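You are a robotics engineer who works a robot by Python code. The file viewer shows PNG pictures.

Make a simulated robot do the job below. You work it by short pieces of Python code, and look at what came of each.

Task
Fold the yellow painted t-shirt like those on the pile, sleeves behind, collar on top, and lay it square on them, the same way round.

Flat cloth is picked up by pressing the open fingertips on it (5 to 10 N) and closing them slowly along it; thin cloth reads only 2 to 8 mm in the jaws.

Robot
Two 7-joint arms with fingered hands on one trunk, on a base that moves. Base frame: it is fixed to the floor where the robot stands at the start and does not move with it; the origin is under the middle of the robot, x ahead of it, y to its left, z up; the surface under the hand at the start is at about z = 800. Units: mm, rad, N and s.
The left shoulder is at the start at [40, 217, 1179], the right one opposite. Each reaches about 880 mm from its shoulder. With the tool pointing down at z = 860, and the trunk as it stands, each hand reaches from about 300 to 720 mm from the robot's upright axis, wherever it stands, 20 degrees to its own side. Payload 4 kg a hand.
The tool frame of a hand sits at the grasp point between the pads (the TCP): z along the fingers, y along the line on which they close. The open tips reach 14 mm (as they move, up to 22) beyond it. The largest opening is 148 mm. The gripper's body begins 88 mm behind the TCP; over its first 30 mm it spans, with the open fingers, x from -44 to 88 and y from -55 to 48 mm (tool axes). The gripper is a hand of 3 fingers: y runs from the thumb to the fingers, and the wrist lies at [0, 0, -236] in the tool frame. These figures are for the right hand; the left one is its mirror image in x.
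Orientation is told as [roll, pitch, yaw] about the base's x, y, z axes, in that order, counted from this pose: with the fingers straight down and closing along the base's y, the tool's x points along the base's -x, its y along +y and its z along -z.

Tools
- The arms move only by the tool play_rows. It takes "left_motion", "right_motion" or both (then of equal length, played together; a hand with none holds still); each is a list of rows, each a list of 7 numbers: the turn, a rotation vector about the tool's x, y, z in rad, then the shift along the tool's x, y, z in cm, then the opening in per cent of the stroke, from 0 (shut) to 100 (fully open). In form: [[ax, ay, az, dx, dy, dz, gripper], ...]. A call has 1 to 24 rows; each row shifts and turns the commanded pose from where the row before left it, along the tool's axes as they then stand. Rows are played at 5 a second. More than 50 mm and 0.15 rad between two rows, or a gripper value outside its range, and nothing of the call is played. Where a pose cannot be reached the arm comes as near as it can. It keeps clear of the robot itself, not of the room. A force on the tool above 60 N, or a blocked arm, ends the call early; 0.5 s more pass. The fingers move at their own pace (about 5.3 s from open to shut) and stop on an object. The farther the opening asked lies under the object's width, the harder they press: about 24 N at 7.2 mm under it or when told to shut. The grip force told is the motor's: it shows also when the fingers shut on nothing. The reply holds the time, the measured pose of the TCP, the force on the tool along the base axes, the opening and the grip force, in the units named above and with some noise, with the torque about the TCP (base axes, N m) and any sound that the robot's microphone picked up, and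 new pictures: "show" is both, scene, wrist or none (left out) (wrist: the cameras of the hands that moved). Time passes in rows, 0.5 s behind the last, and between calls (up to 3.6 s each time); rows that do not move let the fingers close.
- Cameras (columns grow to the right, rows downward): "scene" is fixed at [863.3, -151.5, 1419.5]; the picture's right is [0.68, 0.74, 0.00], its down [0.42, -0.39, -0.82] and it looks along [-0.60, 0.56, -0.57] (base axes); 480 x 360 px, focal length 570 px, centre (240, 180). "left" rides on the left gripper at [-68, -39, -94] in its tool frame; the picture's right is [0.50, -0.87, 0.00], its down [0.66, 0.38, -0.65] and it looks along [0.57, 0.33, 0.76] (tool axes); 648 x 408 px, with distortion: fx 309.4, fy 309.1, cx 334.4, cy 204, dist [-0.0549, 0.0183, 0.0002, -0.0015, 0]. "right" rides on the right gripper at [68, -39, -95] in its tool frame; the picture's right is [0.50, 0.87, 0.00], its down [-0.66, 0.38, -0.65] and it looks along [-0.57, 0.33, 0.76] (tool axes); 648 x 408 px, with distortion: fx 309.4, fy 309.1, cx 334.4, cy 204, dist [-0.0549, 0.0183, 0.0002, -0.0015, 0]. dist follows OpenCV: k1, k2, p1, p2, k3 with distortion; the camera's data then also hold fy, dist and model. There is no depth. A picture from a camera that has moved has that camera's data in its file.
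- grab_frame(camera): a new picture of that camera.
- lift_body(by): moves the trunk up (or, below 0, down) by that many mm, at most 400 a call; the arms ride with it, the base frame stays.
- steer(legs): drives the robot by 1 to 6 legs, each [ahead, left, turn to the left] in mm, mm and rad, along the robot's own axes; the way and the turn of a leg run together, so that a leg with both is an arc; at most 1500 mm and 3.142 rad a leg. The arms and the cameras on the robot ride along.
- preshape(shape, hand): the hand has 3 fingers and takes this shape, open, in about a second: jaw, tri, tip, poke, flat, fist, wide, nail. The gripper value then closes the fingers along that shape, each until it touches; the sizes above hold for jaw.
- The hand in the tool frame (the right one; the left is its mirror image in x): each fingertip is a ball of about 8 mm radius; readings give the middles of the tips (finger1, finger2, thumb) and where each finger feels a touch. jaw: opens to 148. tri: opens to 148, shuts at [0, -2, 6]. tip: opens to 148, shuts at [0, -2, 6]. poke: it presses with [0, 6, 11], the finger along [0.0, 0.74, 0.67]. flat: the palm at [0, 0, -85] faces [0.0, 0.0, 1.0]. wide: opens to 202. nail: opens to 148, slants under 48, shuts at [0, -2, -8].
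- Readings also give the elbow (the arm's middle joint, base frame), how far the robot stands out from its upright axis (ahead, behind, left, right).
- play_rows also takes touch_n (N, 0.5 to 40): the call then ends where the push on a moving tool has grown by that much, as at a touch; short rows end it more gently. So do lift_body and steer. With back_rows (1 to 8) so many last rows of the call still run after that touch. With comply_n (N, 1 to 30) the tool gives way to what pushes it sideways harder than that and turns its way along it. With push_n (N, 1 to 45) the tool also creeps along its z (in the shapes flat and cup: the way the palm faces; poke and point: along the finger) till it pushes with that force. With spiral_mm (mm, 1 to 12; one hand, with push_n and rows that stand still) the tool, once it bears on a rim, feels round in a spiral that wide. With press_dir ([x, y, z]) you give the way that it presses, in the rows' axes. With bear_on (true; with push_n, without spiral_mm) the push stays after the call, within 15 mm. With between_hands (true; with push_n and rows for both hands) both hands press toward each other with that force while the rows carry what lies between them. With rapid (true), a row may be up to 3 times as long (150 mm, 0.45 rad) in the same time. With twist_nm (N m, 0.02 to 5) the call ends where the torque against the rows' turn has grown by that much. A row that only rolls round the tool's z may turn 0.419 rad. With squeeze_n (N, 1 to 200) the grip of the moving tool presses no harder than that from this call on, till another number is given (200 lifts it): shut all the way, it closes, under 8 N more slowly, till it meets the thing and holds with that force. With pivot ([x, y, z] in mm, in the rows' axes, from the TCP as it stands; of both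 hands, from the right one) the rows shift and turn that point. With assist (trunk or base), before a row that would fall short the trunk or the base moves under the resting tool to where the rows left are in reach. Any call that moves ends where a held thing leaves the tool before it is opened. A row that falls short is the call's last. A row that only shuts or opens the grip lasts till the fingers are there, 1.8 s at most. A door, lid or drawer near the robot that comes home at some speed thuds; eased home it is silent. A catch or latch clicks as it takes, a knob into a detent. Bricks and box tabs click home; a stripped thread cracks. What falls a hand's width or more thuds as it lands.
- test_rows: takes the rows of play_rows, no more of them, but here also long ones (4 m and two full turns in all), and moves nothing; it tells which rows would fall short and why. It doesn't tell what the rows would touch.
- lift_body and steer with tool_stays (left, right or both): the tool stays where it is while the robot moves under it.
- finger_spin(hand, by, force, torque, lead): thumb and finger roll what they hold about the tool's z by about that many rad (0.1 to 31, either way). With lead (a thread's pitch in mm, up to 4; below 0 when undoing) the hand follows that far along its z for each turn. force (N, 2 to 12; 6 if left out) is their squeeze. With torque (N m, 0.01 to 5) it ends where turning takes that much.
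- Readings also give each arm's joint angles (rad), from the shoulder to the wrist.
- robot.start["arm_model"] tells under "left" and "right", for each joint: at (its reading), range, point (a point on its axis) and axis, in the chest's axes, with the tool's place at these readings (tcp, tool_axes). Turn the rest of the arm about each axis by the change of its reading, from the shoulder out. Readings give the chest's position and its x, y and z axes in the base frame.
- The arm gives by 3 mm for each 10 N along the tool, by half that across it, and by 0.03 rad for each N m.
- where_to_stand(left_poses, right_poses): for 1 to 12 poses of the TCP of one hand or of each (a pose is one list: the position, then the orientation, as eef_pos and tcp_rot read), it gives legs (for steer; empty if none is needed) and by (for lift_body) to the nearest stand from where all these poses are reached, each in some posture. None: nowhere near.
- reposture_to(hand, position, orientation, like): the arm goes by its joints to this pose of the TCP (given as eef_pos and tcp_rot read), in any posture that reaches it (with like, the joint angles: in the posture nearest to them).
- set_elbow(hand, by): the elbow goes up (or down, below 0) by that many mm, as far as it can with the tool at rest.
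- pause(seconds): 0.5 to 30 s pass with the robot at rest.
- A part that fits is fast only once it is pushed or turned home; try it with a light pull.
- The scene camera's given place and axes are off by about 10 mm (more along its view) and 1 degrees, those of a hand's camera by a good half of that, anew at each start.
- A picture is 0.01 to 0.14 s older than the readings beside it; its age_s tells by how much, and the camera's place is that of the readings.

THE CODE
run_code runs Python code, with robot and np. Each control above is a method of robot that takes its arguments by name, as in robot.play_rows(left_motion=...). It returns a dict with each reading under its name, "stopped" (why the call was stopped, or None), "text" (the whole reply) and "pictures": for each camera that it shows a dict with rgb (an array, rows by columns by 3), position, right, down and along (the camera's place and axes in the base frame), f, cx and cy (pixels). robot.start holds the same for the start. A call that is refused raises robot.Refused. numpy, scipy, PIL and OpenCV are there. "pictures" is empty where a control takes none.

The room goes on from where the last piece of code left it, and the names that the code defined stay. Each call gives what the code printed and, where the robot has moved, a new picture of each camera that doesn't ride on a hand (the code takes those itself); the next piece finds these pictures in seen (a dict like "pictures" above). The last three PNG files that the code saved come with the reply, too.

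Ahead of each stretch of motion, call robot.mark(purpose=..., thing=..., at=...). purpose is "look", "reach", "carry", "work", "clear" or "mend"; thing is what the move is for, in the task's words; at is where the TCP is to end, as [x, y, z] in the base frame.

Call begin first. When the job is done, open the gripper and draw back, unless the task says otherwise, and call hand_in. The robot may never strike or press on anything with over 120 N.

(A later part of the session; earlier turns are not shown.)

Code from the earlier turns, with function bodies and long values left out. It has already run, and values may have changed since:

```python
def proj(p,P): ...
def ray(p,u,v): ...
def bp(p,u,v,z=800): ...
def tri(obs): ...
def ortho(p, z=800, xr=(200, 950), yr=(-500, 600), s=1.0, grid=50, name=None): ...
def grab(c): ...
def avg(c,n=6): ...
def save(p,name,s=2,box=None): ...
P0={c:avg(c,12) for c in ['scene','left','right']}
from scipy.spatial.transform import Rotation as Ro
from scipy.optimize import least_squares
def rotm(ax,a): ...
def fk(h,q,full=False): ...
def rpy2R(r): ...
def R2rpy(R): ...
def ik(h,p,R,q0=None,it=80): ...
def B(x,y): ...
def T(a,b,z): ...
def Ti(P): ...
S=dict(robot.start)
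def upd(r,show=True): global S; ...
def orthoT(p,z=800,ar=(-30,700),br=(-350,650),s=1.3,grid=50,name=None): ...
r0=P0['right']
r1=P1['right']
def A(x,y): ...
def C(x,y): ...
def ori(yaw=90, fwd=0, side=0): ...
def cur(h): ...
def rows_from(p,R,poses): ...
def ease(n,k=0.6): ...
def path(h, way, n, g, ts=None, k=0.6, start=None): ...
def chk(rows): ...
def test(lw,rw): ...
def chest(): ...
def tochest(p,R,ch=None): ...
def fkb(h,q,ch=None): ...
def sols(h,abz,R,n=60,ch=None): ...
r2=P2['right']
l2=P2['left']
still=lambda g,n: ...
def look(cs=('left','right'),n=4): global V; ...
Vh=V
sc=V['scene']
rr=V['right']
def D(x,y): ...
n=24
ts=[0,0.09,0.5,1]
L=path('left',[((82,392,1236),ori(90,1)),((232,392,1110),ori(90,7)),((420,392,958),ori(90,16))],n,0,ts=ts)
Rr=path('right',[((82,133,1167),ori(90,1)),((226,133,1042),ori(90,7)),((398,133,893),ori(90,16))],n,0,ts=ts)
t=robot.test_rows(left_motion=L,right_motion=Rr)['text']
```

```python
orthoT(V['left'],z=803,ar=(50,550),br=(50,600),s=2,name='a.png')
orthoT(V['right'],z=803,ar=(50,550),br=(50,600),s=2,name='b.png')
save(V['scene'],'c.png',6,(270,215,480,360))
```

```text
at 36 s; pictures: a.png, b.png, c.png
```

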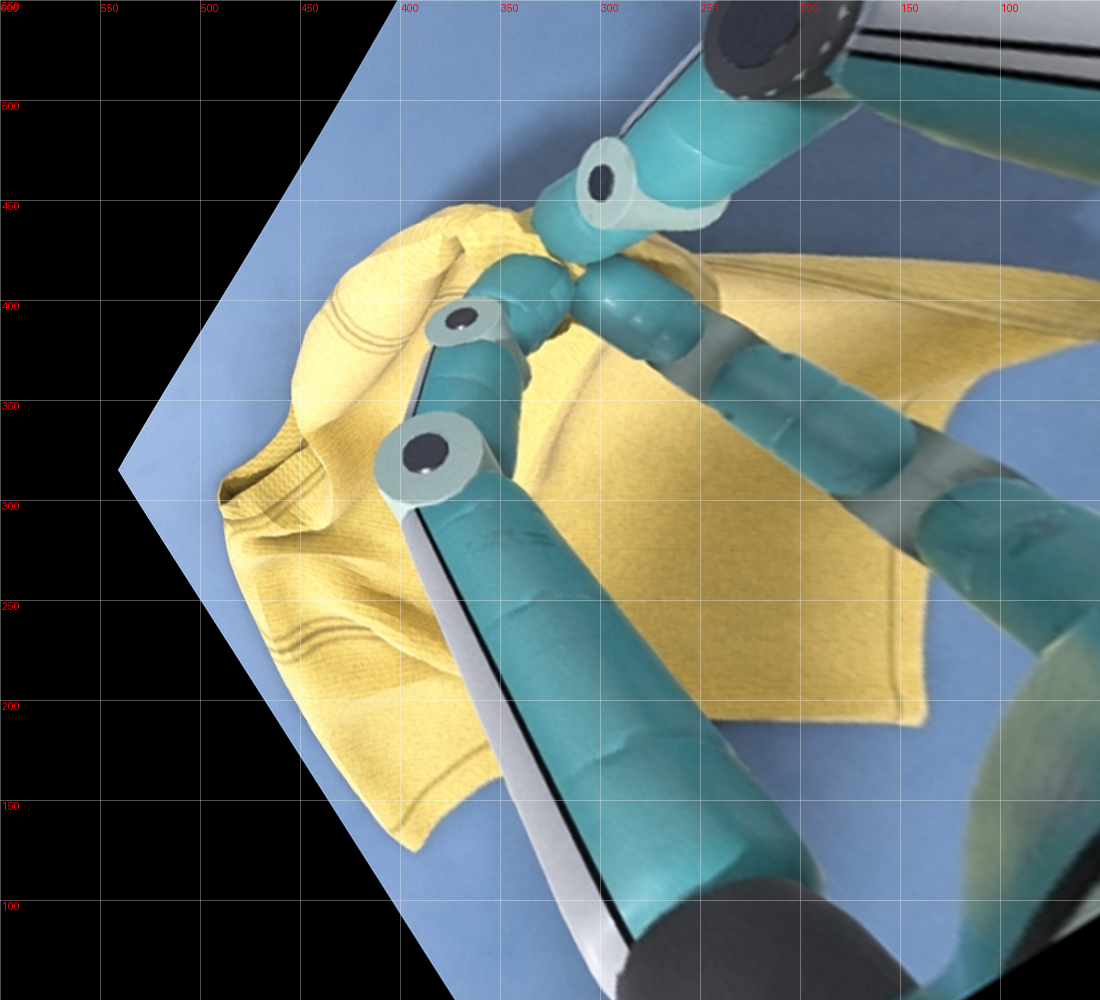

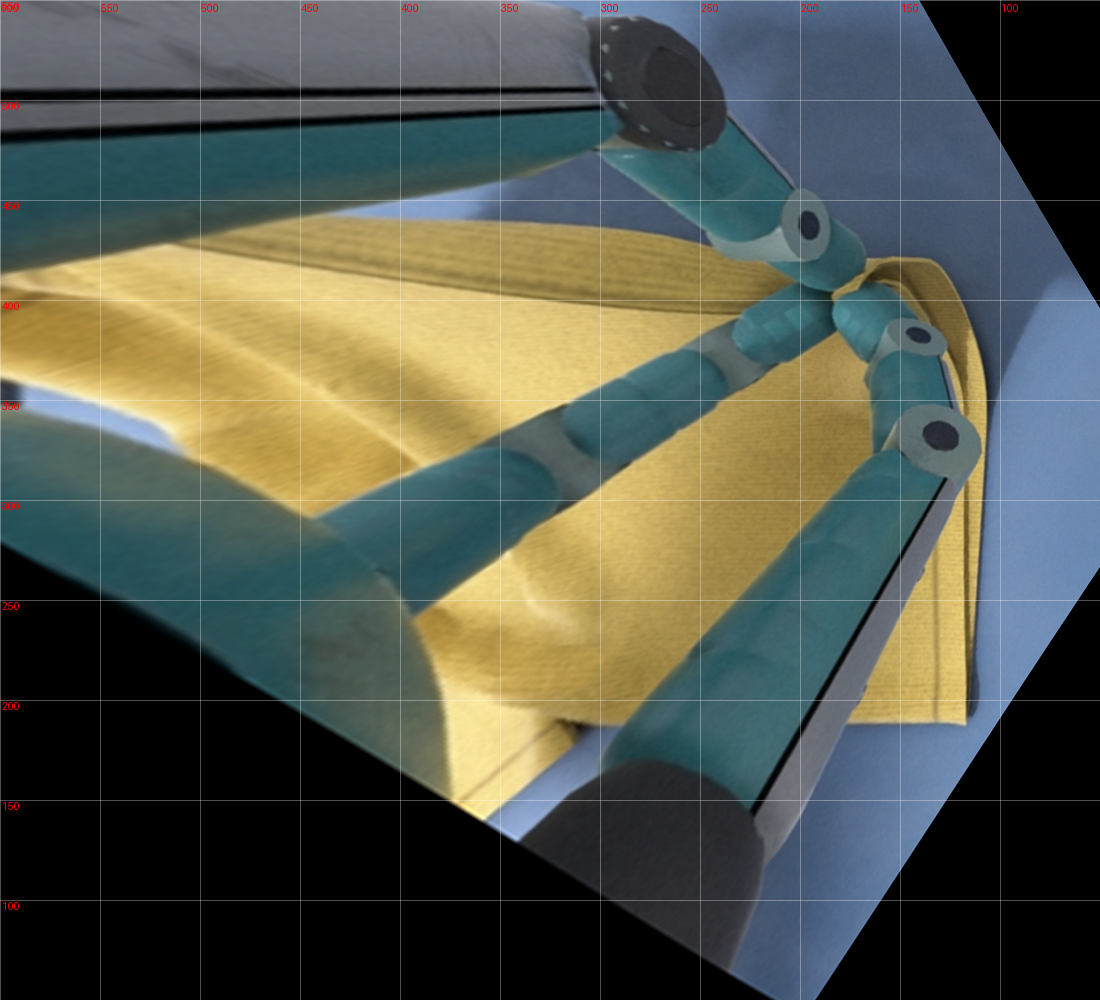

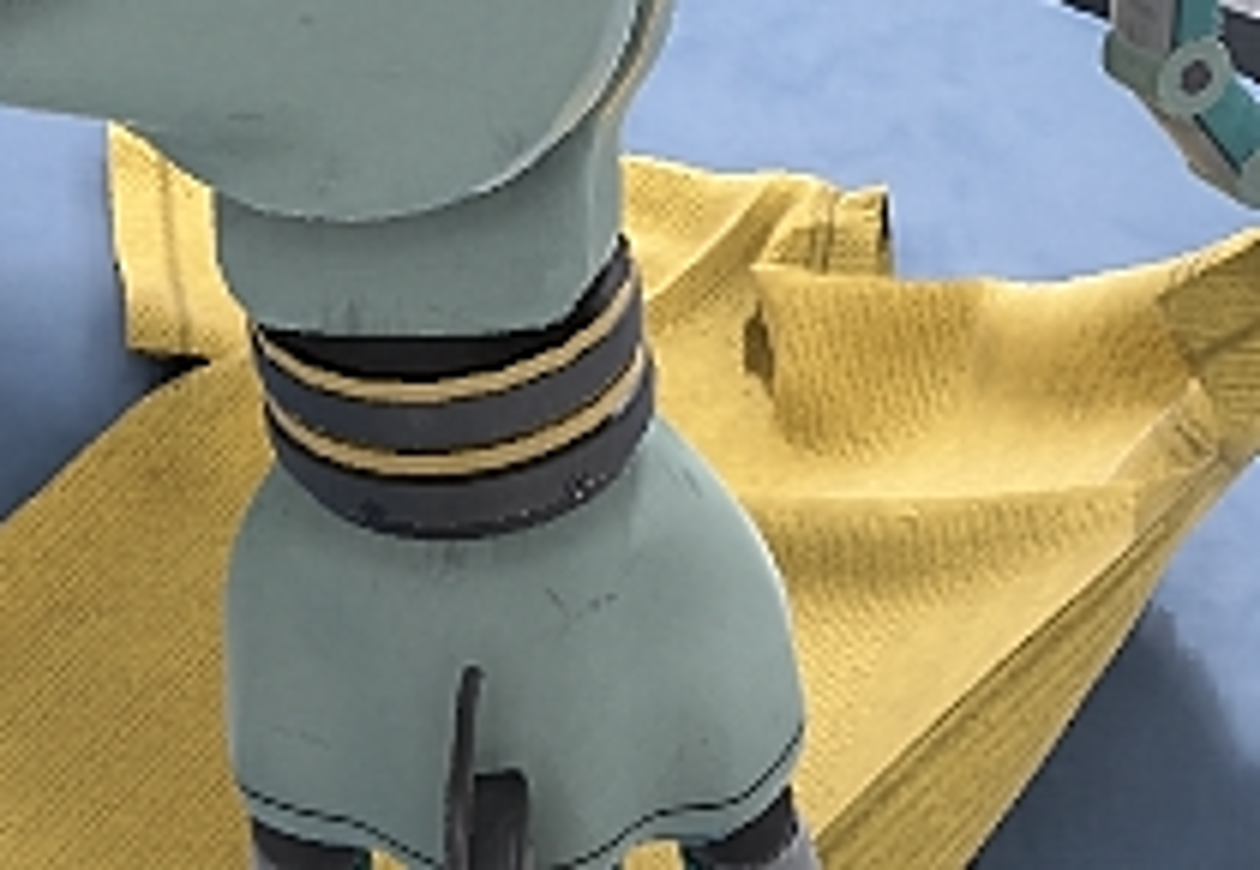

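```python
for tl,tr,al,ar_ in [(35,30,520,460),(45,35,540,475),(55,40,555,490)]:
    n=12
    L=path('left',[((al,388,840),ori(90,tl))],n,0)
    Rr=path('right',[((ar_,120,835),ori(90,tr))],n,0)
    print(tl,al,robot.test_rows(left_motion=L,right_motion=Rr)['text'][:420])
for a in [450,550,650]:
    print(a,robot.where_to_stand(left_poses=[[*T(a,392,830),*R2rpy(ori(90))]],right_poses=[[*T(a,130,830),*R2rpy(ori(90))]])['text'])
```

```text
35 520 left hand would fall short: row 10, 11, 12 (row 10: the arm is stretched; short by 14.0 mm and 0.017 rad; the last pose is in reach with the trunk moved by -100.0 mm; with assist the robot looks for a place from which the rows are in reach)
left fingertips at the last pose, as now bent (base frame): [[778.0, 455.0, 837.0], [780.0, 439.0, 836.0], [790.0, 450.0, 844.0]]
right fingertips at the last pose, as now bent (b
45 540 left hand would fall short: row 11, 12 (row 11: the arm is stretched; short by 12.0 mm and 0.035 rad; the last pose is in reach with the trunk moved by -50.0 mm; with assist the robot looks for a place from which the rows are in reach)
left fingertips at the last pose, as now bent (base frame): [[798.0, 458.0, 837.0], [801.0, 442.0, 836.0], [810.0, 452.0, 846.0]]
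right fingertips at the last pose, as now bent (base f
55 555 left hand would fall short: row 11, 12 (row 11: the arm is stretched; short by 5.0 mm and 0.017 rad; the last pose is in reach with the trunk moved by -50.0 mm; with assist the robot looks for a place from which the rows are in reach)
left fingertips at the last pose, as now bent (base frame): [[814.0, 460.0, 837.0], [817.0, 444.0, 836.0], [823.0, 454.0, 848.0]]
right fingertips at the last pose, as now bent (base fr
450 legs: [[150.0, 0.0, 0.0]]
by: -200.0
550 legs: None
by: None
650 legs: None
by: None
at 36 s; pictures: scene
```

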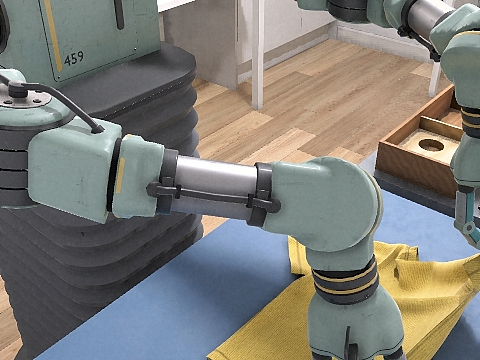

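```python
X,e=tri([(Vh['scene'],*D(415,128)),(Vh['left'],*C(285,290))]); print('chest corner',Ti(X).round(),e)
zp=X[2]
for uv in [(250,300),(350,250),(470,187),(505,160)]: print('plate',Ti(bp(V['scene'],*D(*uv),zp)).round())
for uv in [(440,235),(500,270),(615,400),(350,203)]: print('plateL',Ti(bp(Vh['left'],*C(*uv),zp)).round())
print('axis',Ti([*S['robot x, y, heading'][:2],0]).round())
for a,b in [(400,0),(430,0),(470,0),(500,0),(520,0),(-900,300),(-300,900)]:
    print(a,b,robot.where_to_stand(left_poses=[[*T(a,392+b,830),*R2rpy(ori(90))]],right_poses=[[*T(a,130+b,830),*R2rpy(ori(90))]])['text'].replace('\n',' '))
```

```text
chest corner [-196.  416. 1037.] [array([-0.8, -0.7]), array([ 0.6, -1.3])]
plate [ -83.  191. 1037.]
plate [ -88.  265. 1037.]
plate [ -97.  371. 1037.]
plate [-109.  415. 1037.]
plateL [ -96.  394. 1037.]
plateL [ -81.  361. 1037.]
plateL [ -78.  249. 1037.]
plateL [-124.  432. 1037.]
axis [-296.  277.    0.]
400 0 legs: [[150.0, 0.0, 0.0]] by: -200.0
430 0 legs: [[150.0, 0.0, 0.0]] by: -200.0
470 0 legs: [[150.0, 0.0, 0.0]] by: -200.0
500 0 legs: None by: None
520 0 legs: None by: None
-900 300 legs: [[-225.0, 150.0, 0.0]] by: 0.0
-300 900 legs: [[-225.0, 600.0, 0.0]] by: 0.0
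at 36 s; pictures: scene
```

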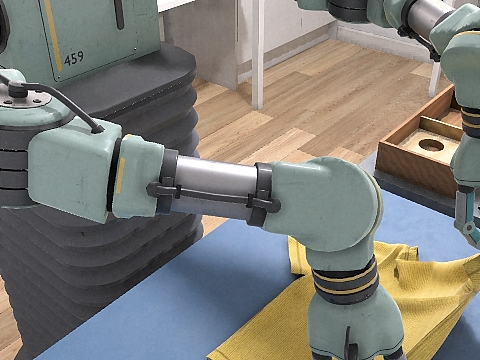

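```python
robot.mark(purpose='work',thing='yellow t-shirt, draw it out flat on its face',at=T(545,385,838).round().tolist())
r=upd(robot.steer(legs=[[50,0,0]]))
r=upd(robot.lift_body(by=-55))
n=10
L=path('left',[((548,386,838),ori(90,34))],n,0)
Rr=path('right',[((485,122,832),ori(90,24))],n,0)
t=robot.test_rows(left_motion=L,right_motion=Rr)['text'];print(t[:300],chk(L))
if t.startswith('every'):
    r=upd(robot.play_rows(left_motion=L,right_motion=Rr))
look(('scene','left','right'))
```

```text
t 37.3 stopped None base [40.9, 240.3, 0.121] chest z 1178.2
  left abz [469.6 396.3 960.5] rpy [-16.2  -0.2  97.3] F [-0.8, 0.3, 0.1] w 16.2 gf 24.0 elbow [404.0, 556.0, 1189.0]
  right abz [449.5 134.  895.4] rpy [-16.3  -0.2  96.9] F [-1.1, -1.1, 0.7] w 16.8 gf 24.1 elbow [466.0, -6.0, 1172.0]
t 38.7 stopped None base [40.8, 240.3, 0.121] chest z 1125.6
  left abz [469.7 397.  905.7] rpy [-16.1  -0.2  97.3] F [-0.3, 0.1, 0.2] w 16.2 gf 23.9 elbow [404.0, 556.0, 1135.0]
  right abz [450.1 134.  840.7] rpy [-16.3  -0.2  96.9] F [-1.1, -0.8, 0.0] w 16.8 gf 24.6 elbow [466.0, -6.0, 1117.0]
every row is in reach
left fingertips at the last pose, as now bent (base frame): [[806.0, 456.0, 833.0], [809.0, 440.0, 833.0], [819.0, 450.0, 841.0]]
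right fingertips at the last pose, as now bent (base frame): [[777.0, 172.0, 828.0], [775.0, 186.0, 829.0], [788.0, 181.0, 834.0]] (10, np.float64(0.04), np.float64(13.4))
t 41.9 stopped None base [40.8, 240.3, 0.121] chest z 1125.7
  left abz [548.3 384.8 837. ] rpy [-34.1  -0.1  97.1] F [-1.2, 0.3, 0.7] w 16.2 gf 24.2 elbow [408.0, 515.0, 1071.0]
  right abz [485.2 121.6 831.9] rpy [-23.9  -0.1  96.9] F [-1.5, 0.1, 0.4] w 16.7 gf 23.9 elbow [465.0, -6.0, 1102.0]
at 42 s; pictures: scene, scene.png, left.png, right.png
```

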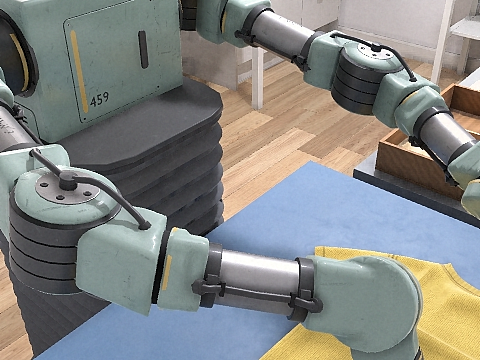

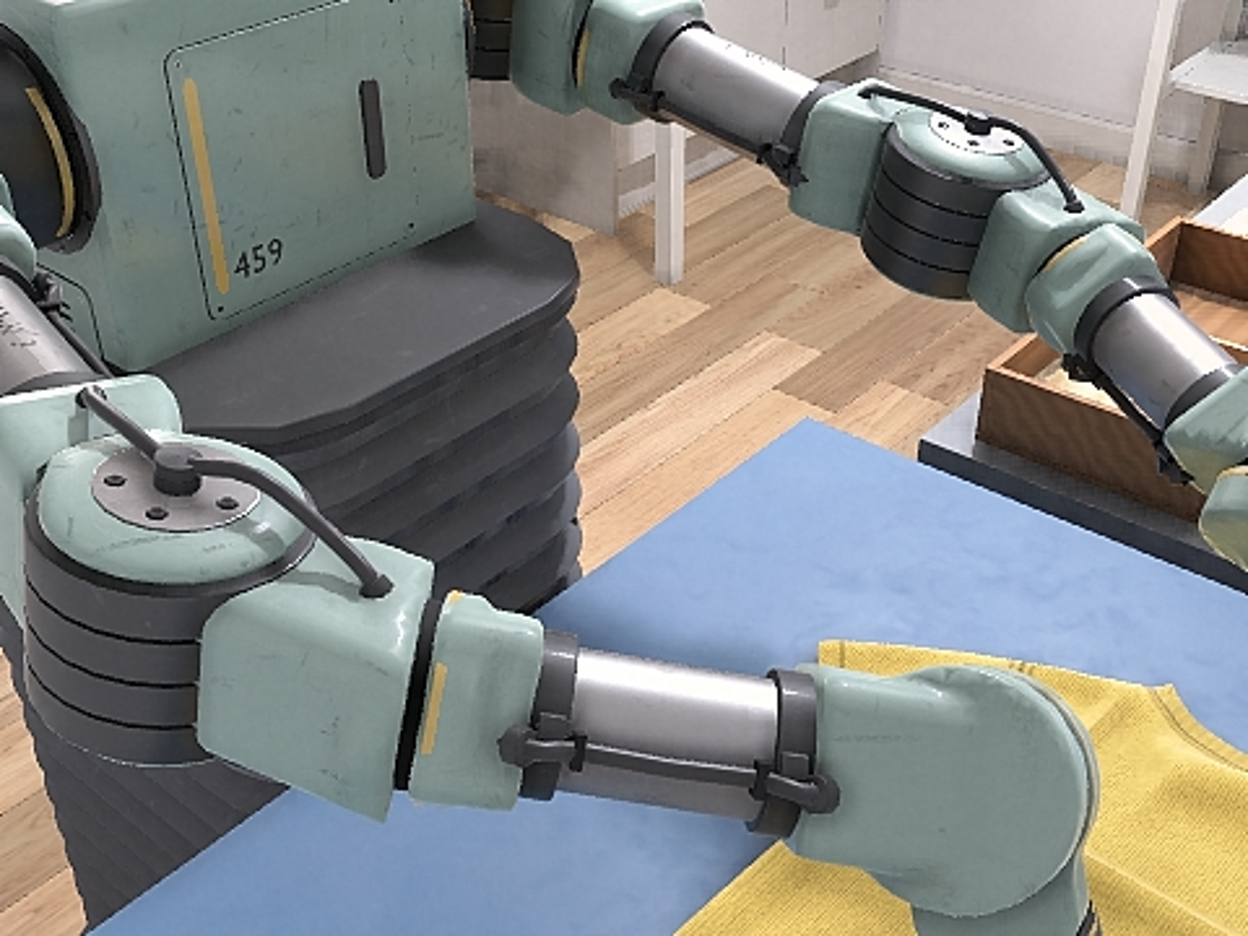

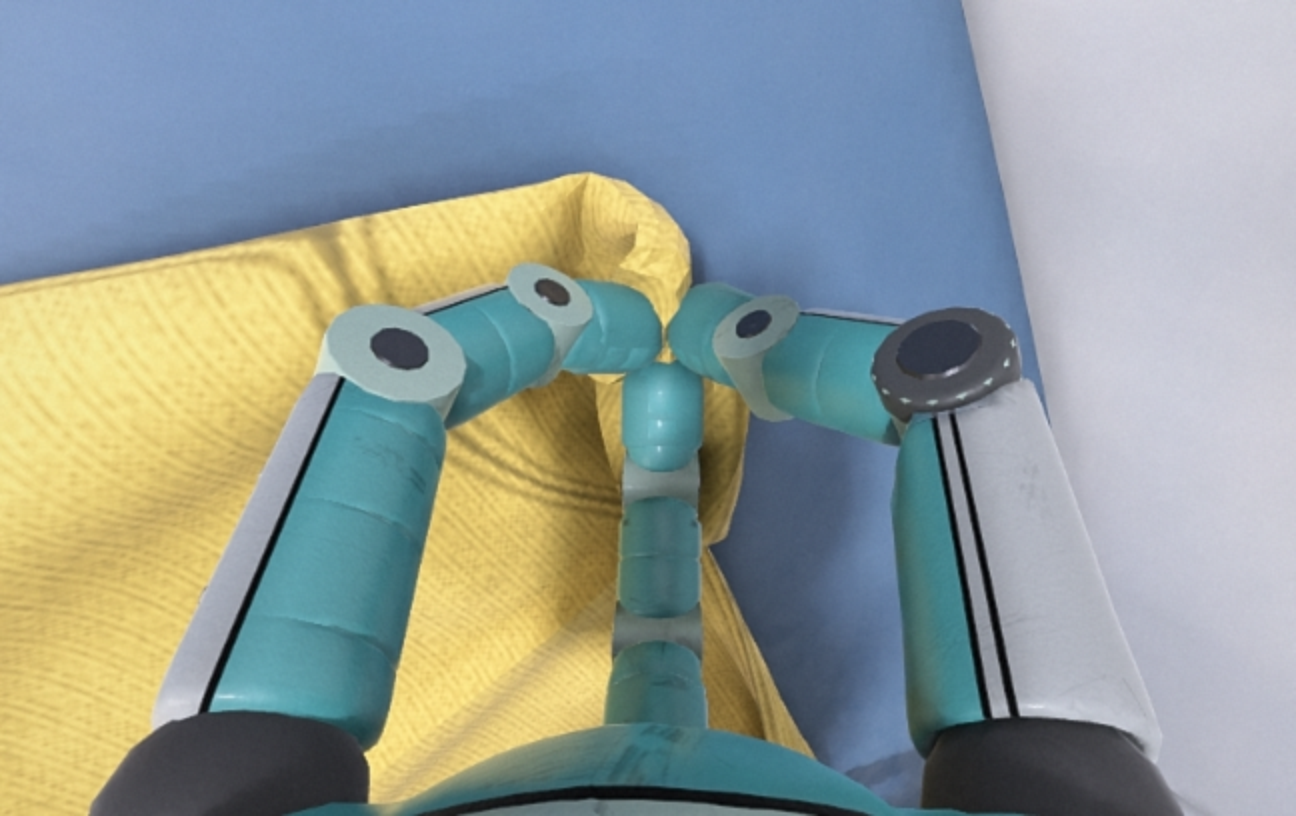

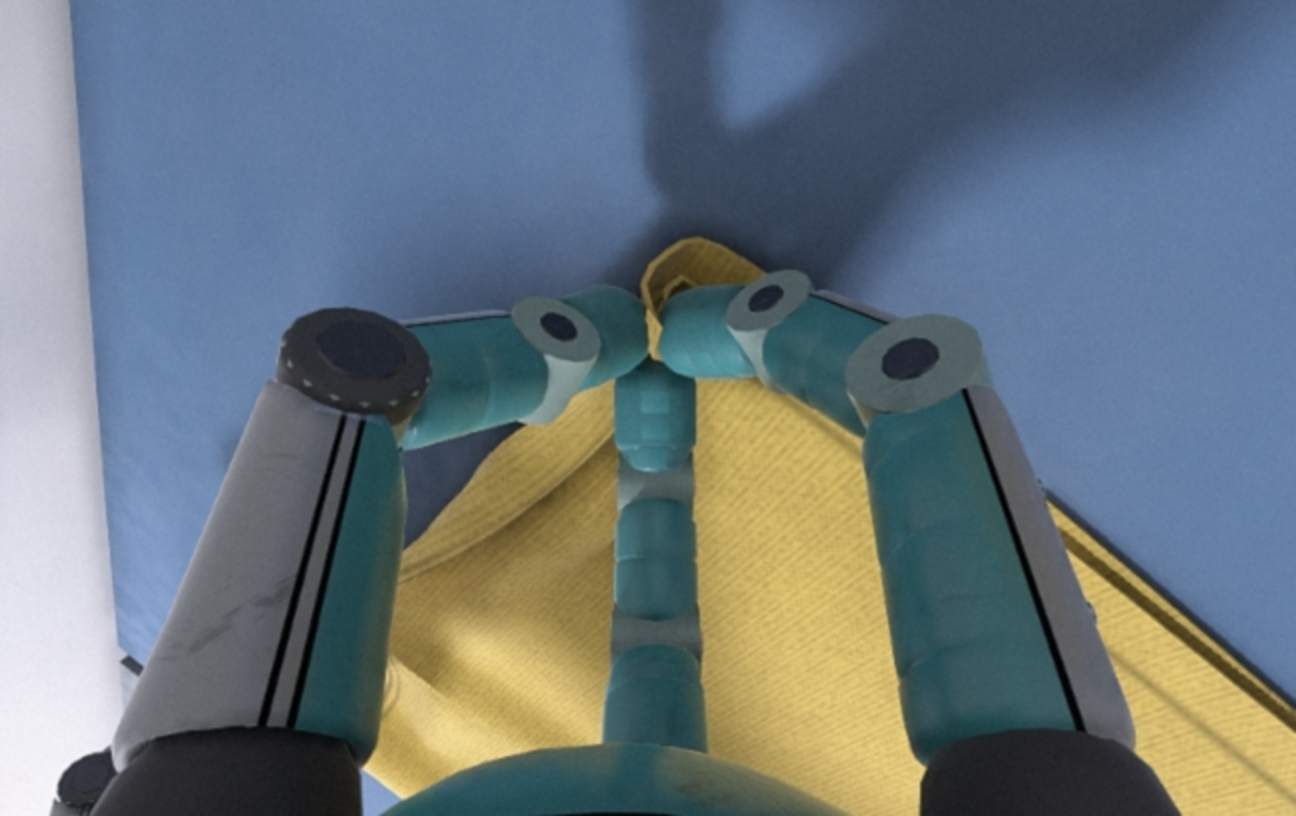

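```python
def B(x,y): return (200+x/5,200+y/5)
s0=P0['scene']
obs={'flower':[('right',r0,A(836,641)),('right',r1,C(571,401)),('scene',s0,B(991,532)),('right',r2,C(126,504))],
'armpit':[('right',r0,A(1068,327)),('right',r1,C(633,228)),('scene',s0,B(520,346)),('right',r2,C(470,574)),('left',l2,C(876,131))],
'cufflow':[('right',r0,A(1105,224)),('right',r1,C(636,169)),('scene',s0,B(395,322)),('right',r2,C(551,582)),('left',l2,C(822,190))],
'cufftop':[('right',r1,C(799,159)),('scene',s0,B(415,132)),('right',r2,C(575,672)),('left',l2,C(667,98))],
'ctf':[('right',r0,A(1047,797)),('right',r1,C(696,498)),('scene',s0,B(1356,346))],
'ctn':[('right',r1,C(760,428)),('scene',s0,B(1060,214))],
'hem':[('right',r0,A(388,70)),('right',r1,C(244,33)),('right',r2,C(713,165)),('left',l2,C(975,420))],
'cff':[('right',r0,A(603,968)),('right',r1,C(516,571))],
'tc':[('scene',s0,(311,161)),('left',P0['left'],C(537,263))]}
zs={k:803 for k in obs};zs['tc']=800;zs['cufflow']=806
def fixcam(p,x):
    q=dict(p);M=np.array([p['right'],p['down'],p['along']]).T
    M2=M@Ro.from_rotvec(x[:3]).as_matrix()
    q['right'],q['down'],q['along']=M2.T;q['position']=p['position']+M@x[3:6];return q
keys=list(obs);ci={'scene':0,'left':1,'right':2}
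def res(x):
    out=[]
    for i,k in enumerate(keys):
        X=x[18+3*i:21+3*i];out.append([(X[2]-zs[k])/1.5])
        for c,p,uv in obs[k]: out.append((proj(fixcam(p,x[6*ci[c]:6*ci[c]+6]),X)-uv)/0.7)
    for c,j in ci.items():
        f=1 if c=='scene' else 0.5
        out.append(x[6*j:6*j+3]/(0.012*f));out.append(x[6*j+3:6*j+6]/(7*f))
    # the middle of the shut fingertips in the hand cameras, and in the scene camera
    for c,uv,off in (('right',C(657,345),[0.8,-0.7,2.2]),('left',C(664,347),[0.8,-0.6,2.3])):
        out.append((proj(fixcam(V[c],x[6*ci[c]:6*ci[c]+6]),cur(c)[0]+cur(c)[1]@np.array(off))-uv)/4)
    return np.concatenate(out)
x0=np.r_[np.zeros(18),np.concatenate([bp(obs[k][0][1],*obs[k][0][2],803) for k in keys])]
so=least_squares(res,x0,loss='soft_l1');CAL={c:so.x[6*j:6*j+6] for c,j in ci.items()}
print({c:v.round(4).tolist() for c,v in CAL.items()},np.abs(so.fun).max(),np.sqrt(np.mean(so.fun**2)))
for i,k in enumerate(keys): print(k,Ti(so.x[18+3*i:21+3*i]).round(1))
def look(cs=('left','right'),n=4):
    global V
    V={c:fixcam(avg(c,n),CAL[c]) for c in ['scene','left','right']}
    for c in cs: save(V[c],c+'.png',2 if c!='scene' else 2.6)
look(())
orthoT(V['scene'],z=803,ar=(50,550),br=(50,600),s=2,name='a.png')
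orthoT(V['left'],z=803,ar=(200,650),br=(50,600),s=2,name='b.png')
orthoT(V['right'],z=803,ar=(200,650),br=(50,600),s=2,name='c.png')
```

```text
{'scene': [0.0134, -0.0023, 0.0053, -3.2332, 3.6363, -9.1594], 'left': [0.0017, 0.0026, -0.0078, 0.178, 7.699, -4.4949], 'right': [-0.0023, -0.0031, 0.0039, 1.8518, 6.4868, -3.6111]} 2.397067381969984 0.6898458407046527
flower [328.8 363.9 803.6]
armpit [177.2 339.9 803. ]
cufflow [141.7 323.8 804.1]
cufftop [ 90.8 405.4 803.8]
ctf [378.5 508.9 803. ]
ctn [278.9 508.7 803.1]
hem [179.5 109.6 802.9]
cff [567.1 406.5 803. ]
tc [  1.  619.  799.4]
at 42 s; pictures: a.png, b.png, c.png
```

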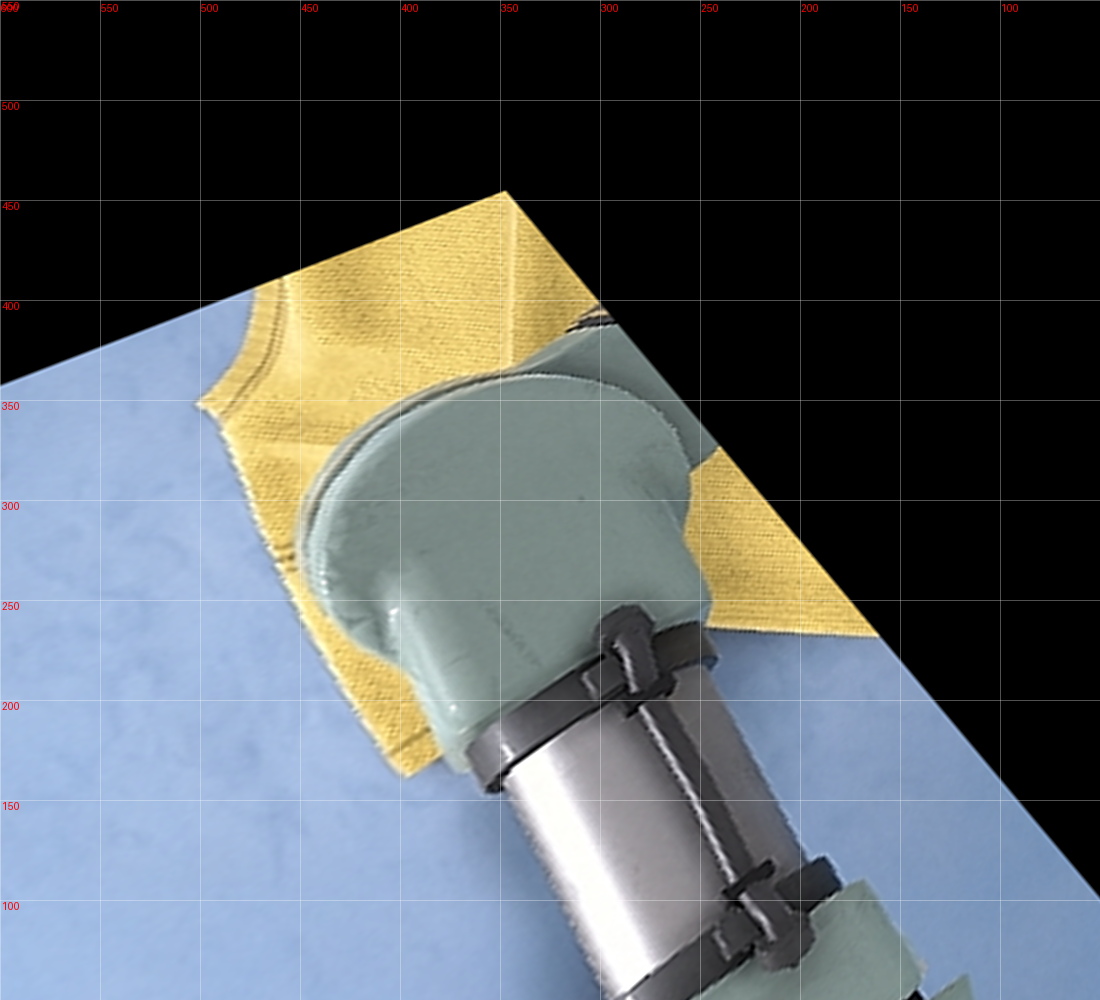

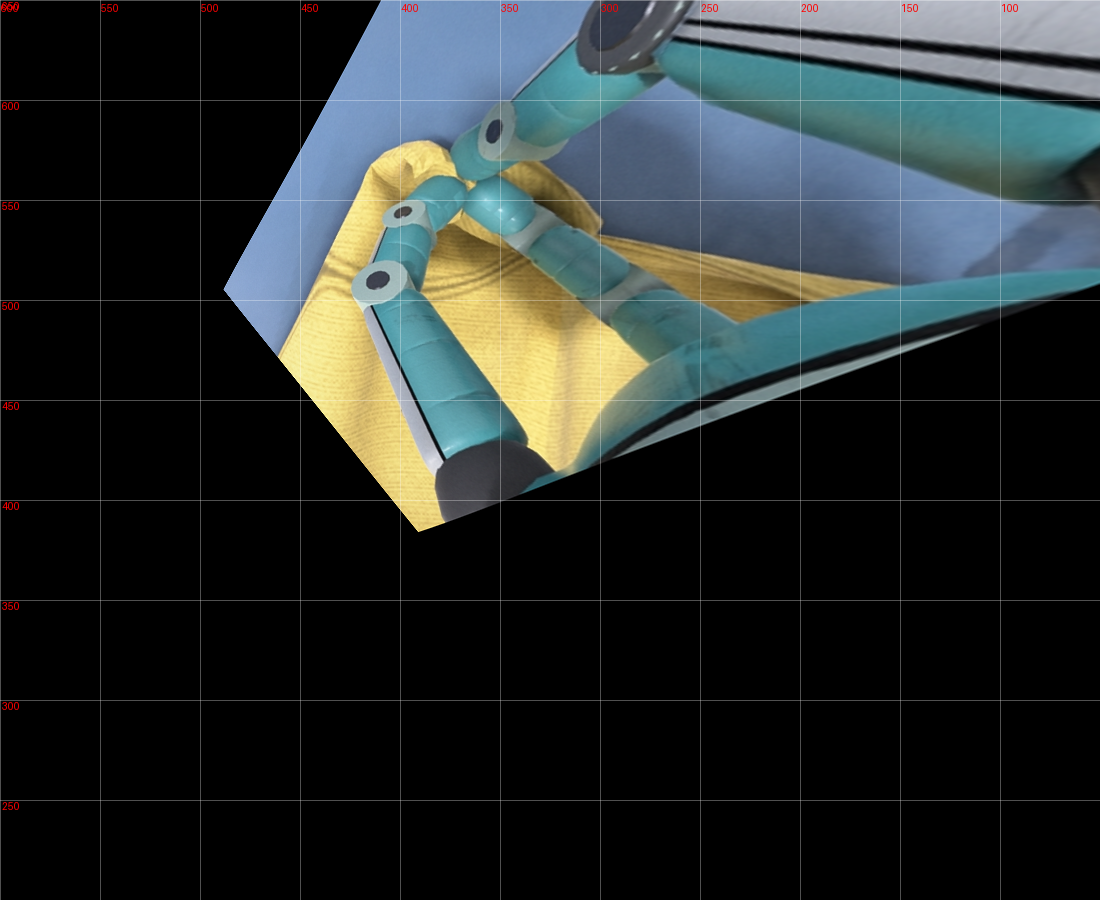

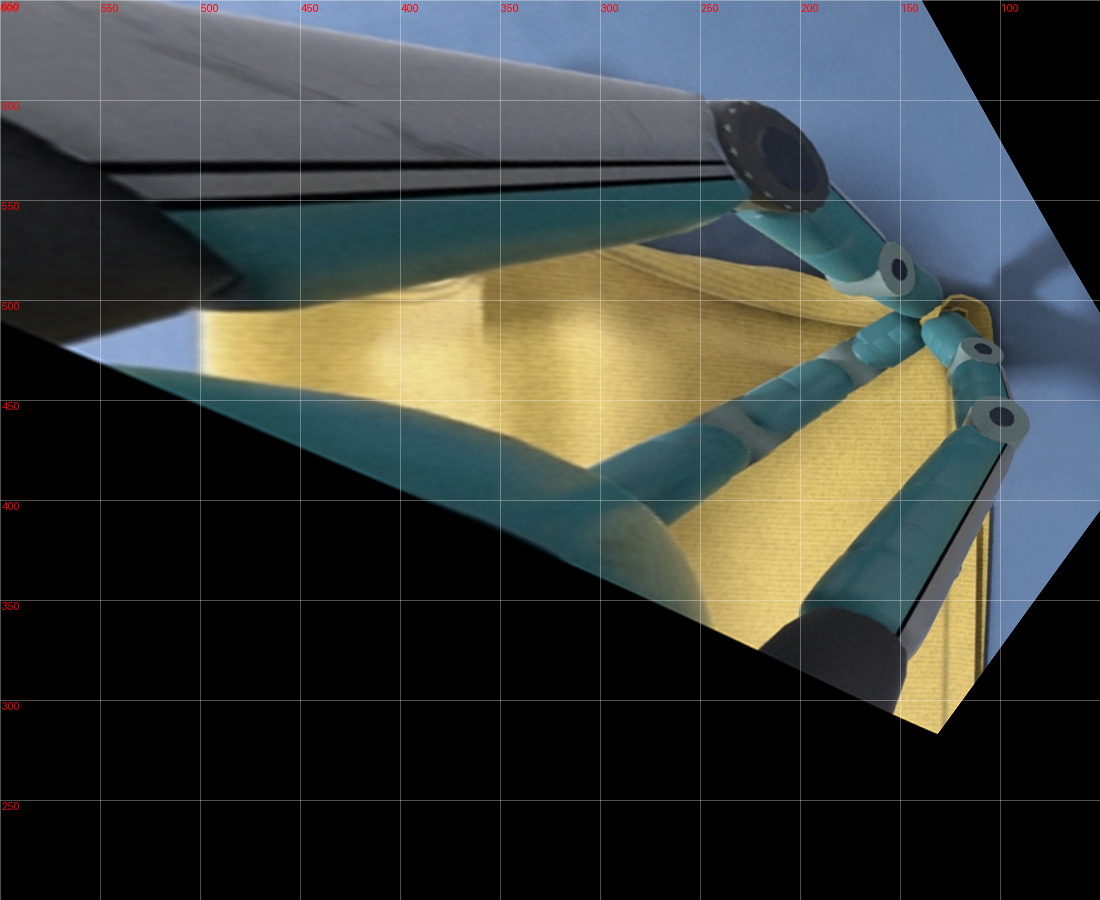

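```python
robot.mark(purpose='work',thing='yellow t-shirt, fold the far side and sleeve onto the back',at=T(375,393,828).round().tolist())
n=18
ts=[0,.25,.5,.75,1]
L=path('left',[((528,390,884),ori(90,33)),((475,393,908),ori(90,32)),((412,393,884),ori(90,30)),((374,393,830),ori(90,30))],n,0,ts=ts)
Rr=path('right',[((482,124,843),ori(90,25)),((468,125,848),ori(90,27)),((448,126,842),ori(90,29)),((433,126,828),ori(90,30))],n,0,ts=ts)
t=robot.test_rows(left_motion=L,right_motion=Rr)['text'];print(t[:300],chk(L))
if t.startswith('every'):
    r=upd(robot.play_rows(left_motion=L,right_motion=Rr))
look(('scene','left','right'))
```

```text
every row is in reach
left fingertips at the last pose, as now bent (base frame): [[632.0, 443.0, 826.0], [634.0, 428.0, 826.0], [646.0, 437.0, 832.0]]
right fingertips at the last pose, as now bent (base frame): [[725.0, 170.0, 823.0], [724.0, 184.0, 825.0], [736.0, 179.0, 831.0]] (18, np.float64(0.01), np.float64(20.6))
t 46.7 stopped None base [40.8, 240.3, 0.121] chest z 1125.7
  left abz [374.3 393.3 830. ] rpy [-30.    0.3  96.7] F [-1.1, 0.6, 0.8] w 16.2 gf 23.8 elbow [361.0, 652.0, 1083.0]
  right abz [432.4 126.1 828.4] rpy [-30.    0.2  97. ] F [-1.8, -1.3, 0.9] w 16.7 gf 24.0 elbow [454.0, -62.0, 1105.0]
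at 47 s; pictures: scene, scene.png, left.png, right.png
```

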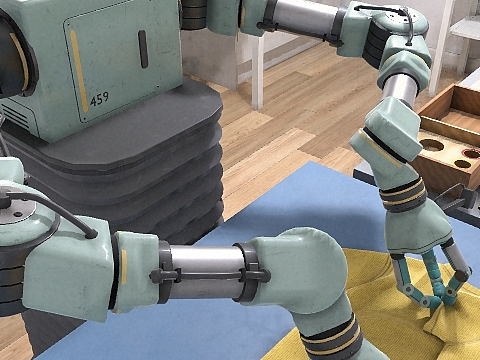

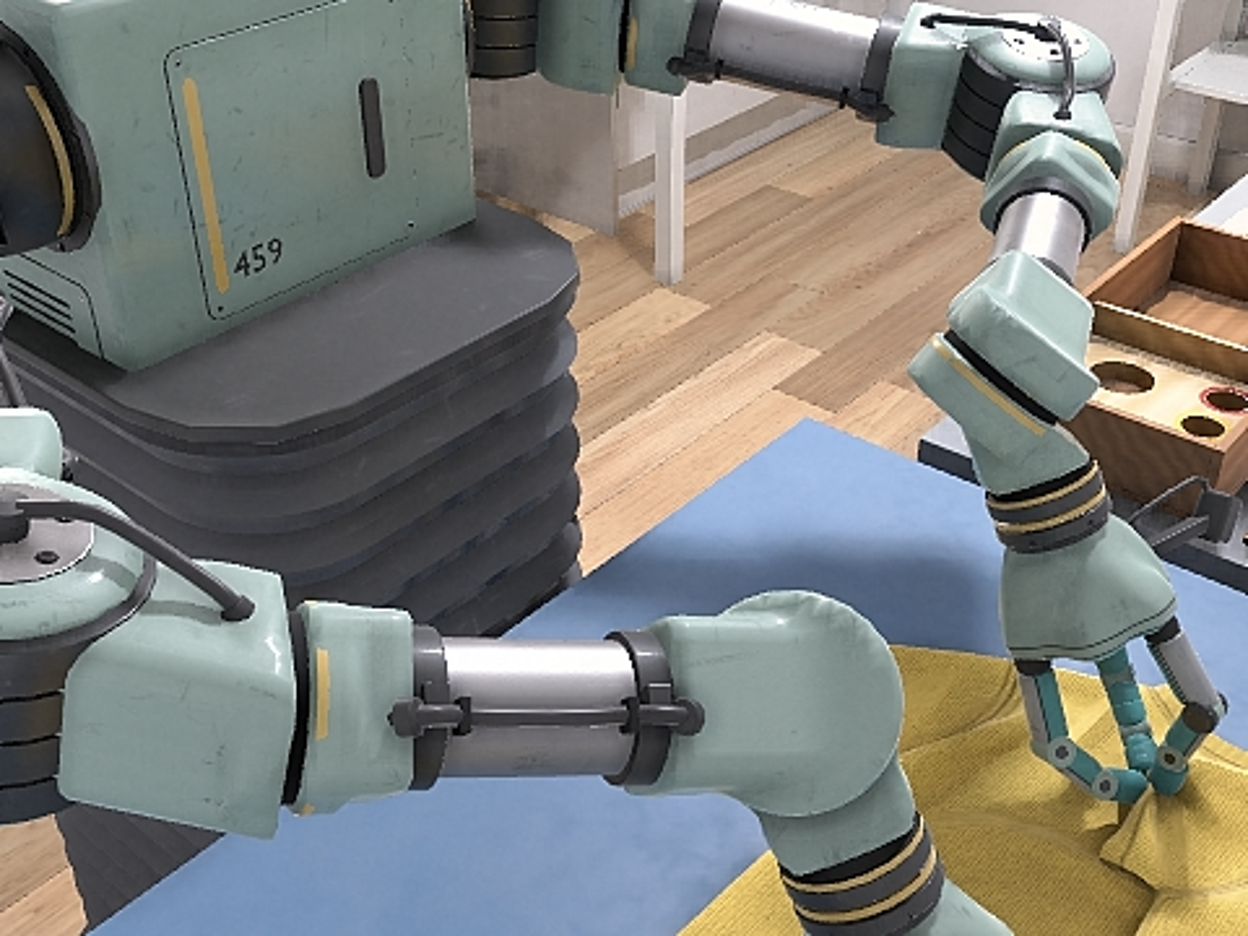

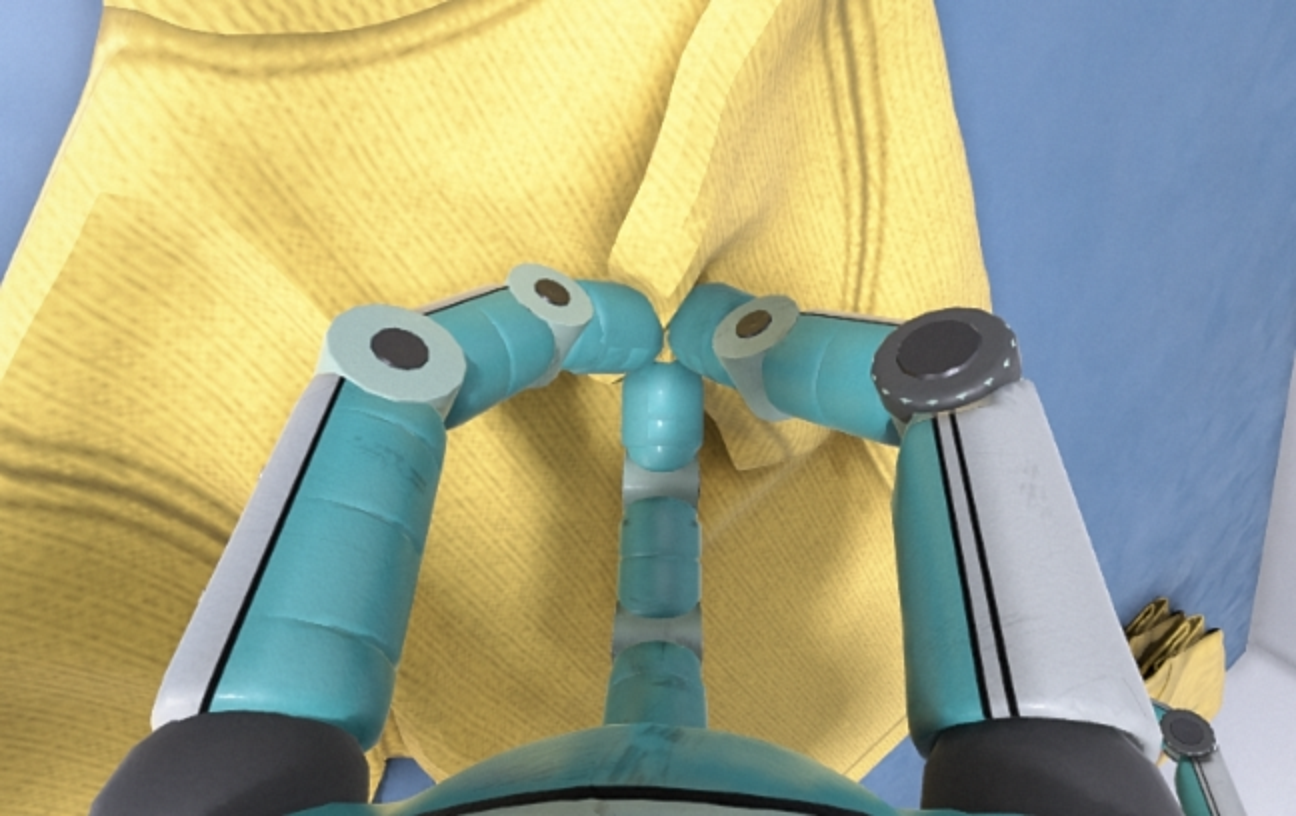

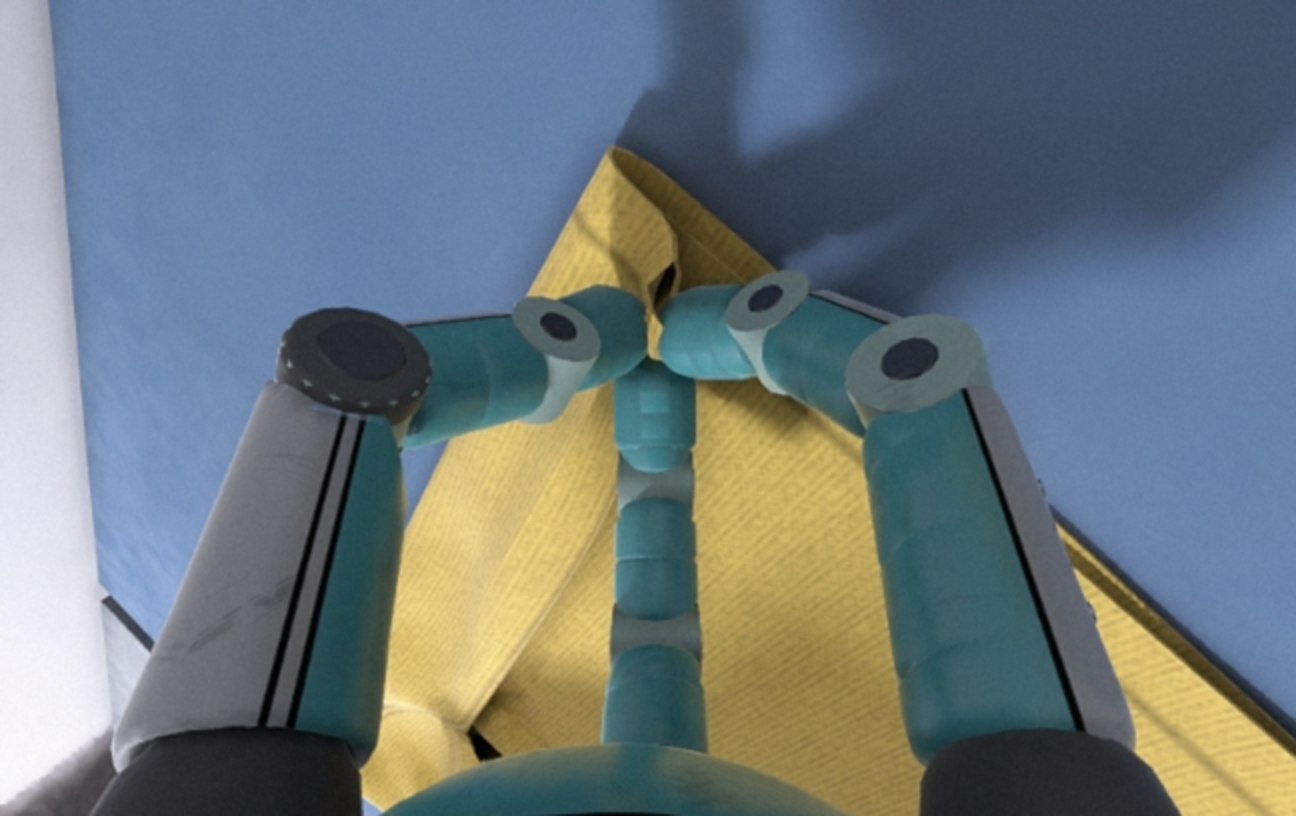

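```python
orthoT(V['scene'],z=806,ar=(100,550),br=(50,600),s=2,name='a.png')
orthoT(V['left'],z=808,ar=(200,600),br=(50,600),s=2,name='b.png')
orthoT(V['right'],z=808,ar=(200,600),br=(50,600),s=2,name='c.png')
```

```text
at 47 s; pictures: a.png, b.png, c.png
```

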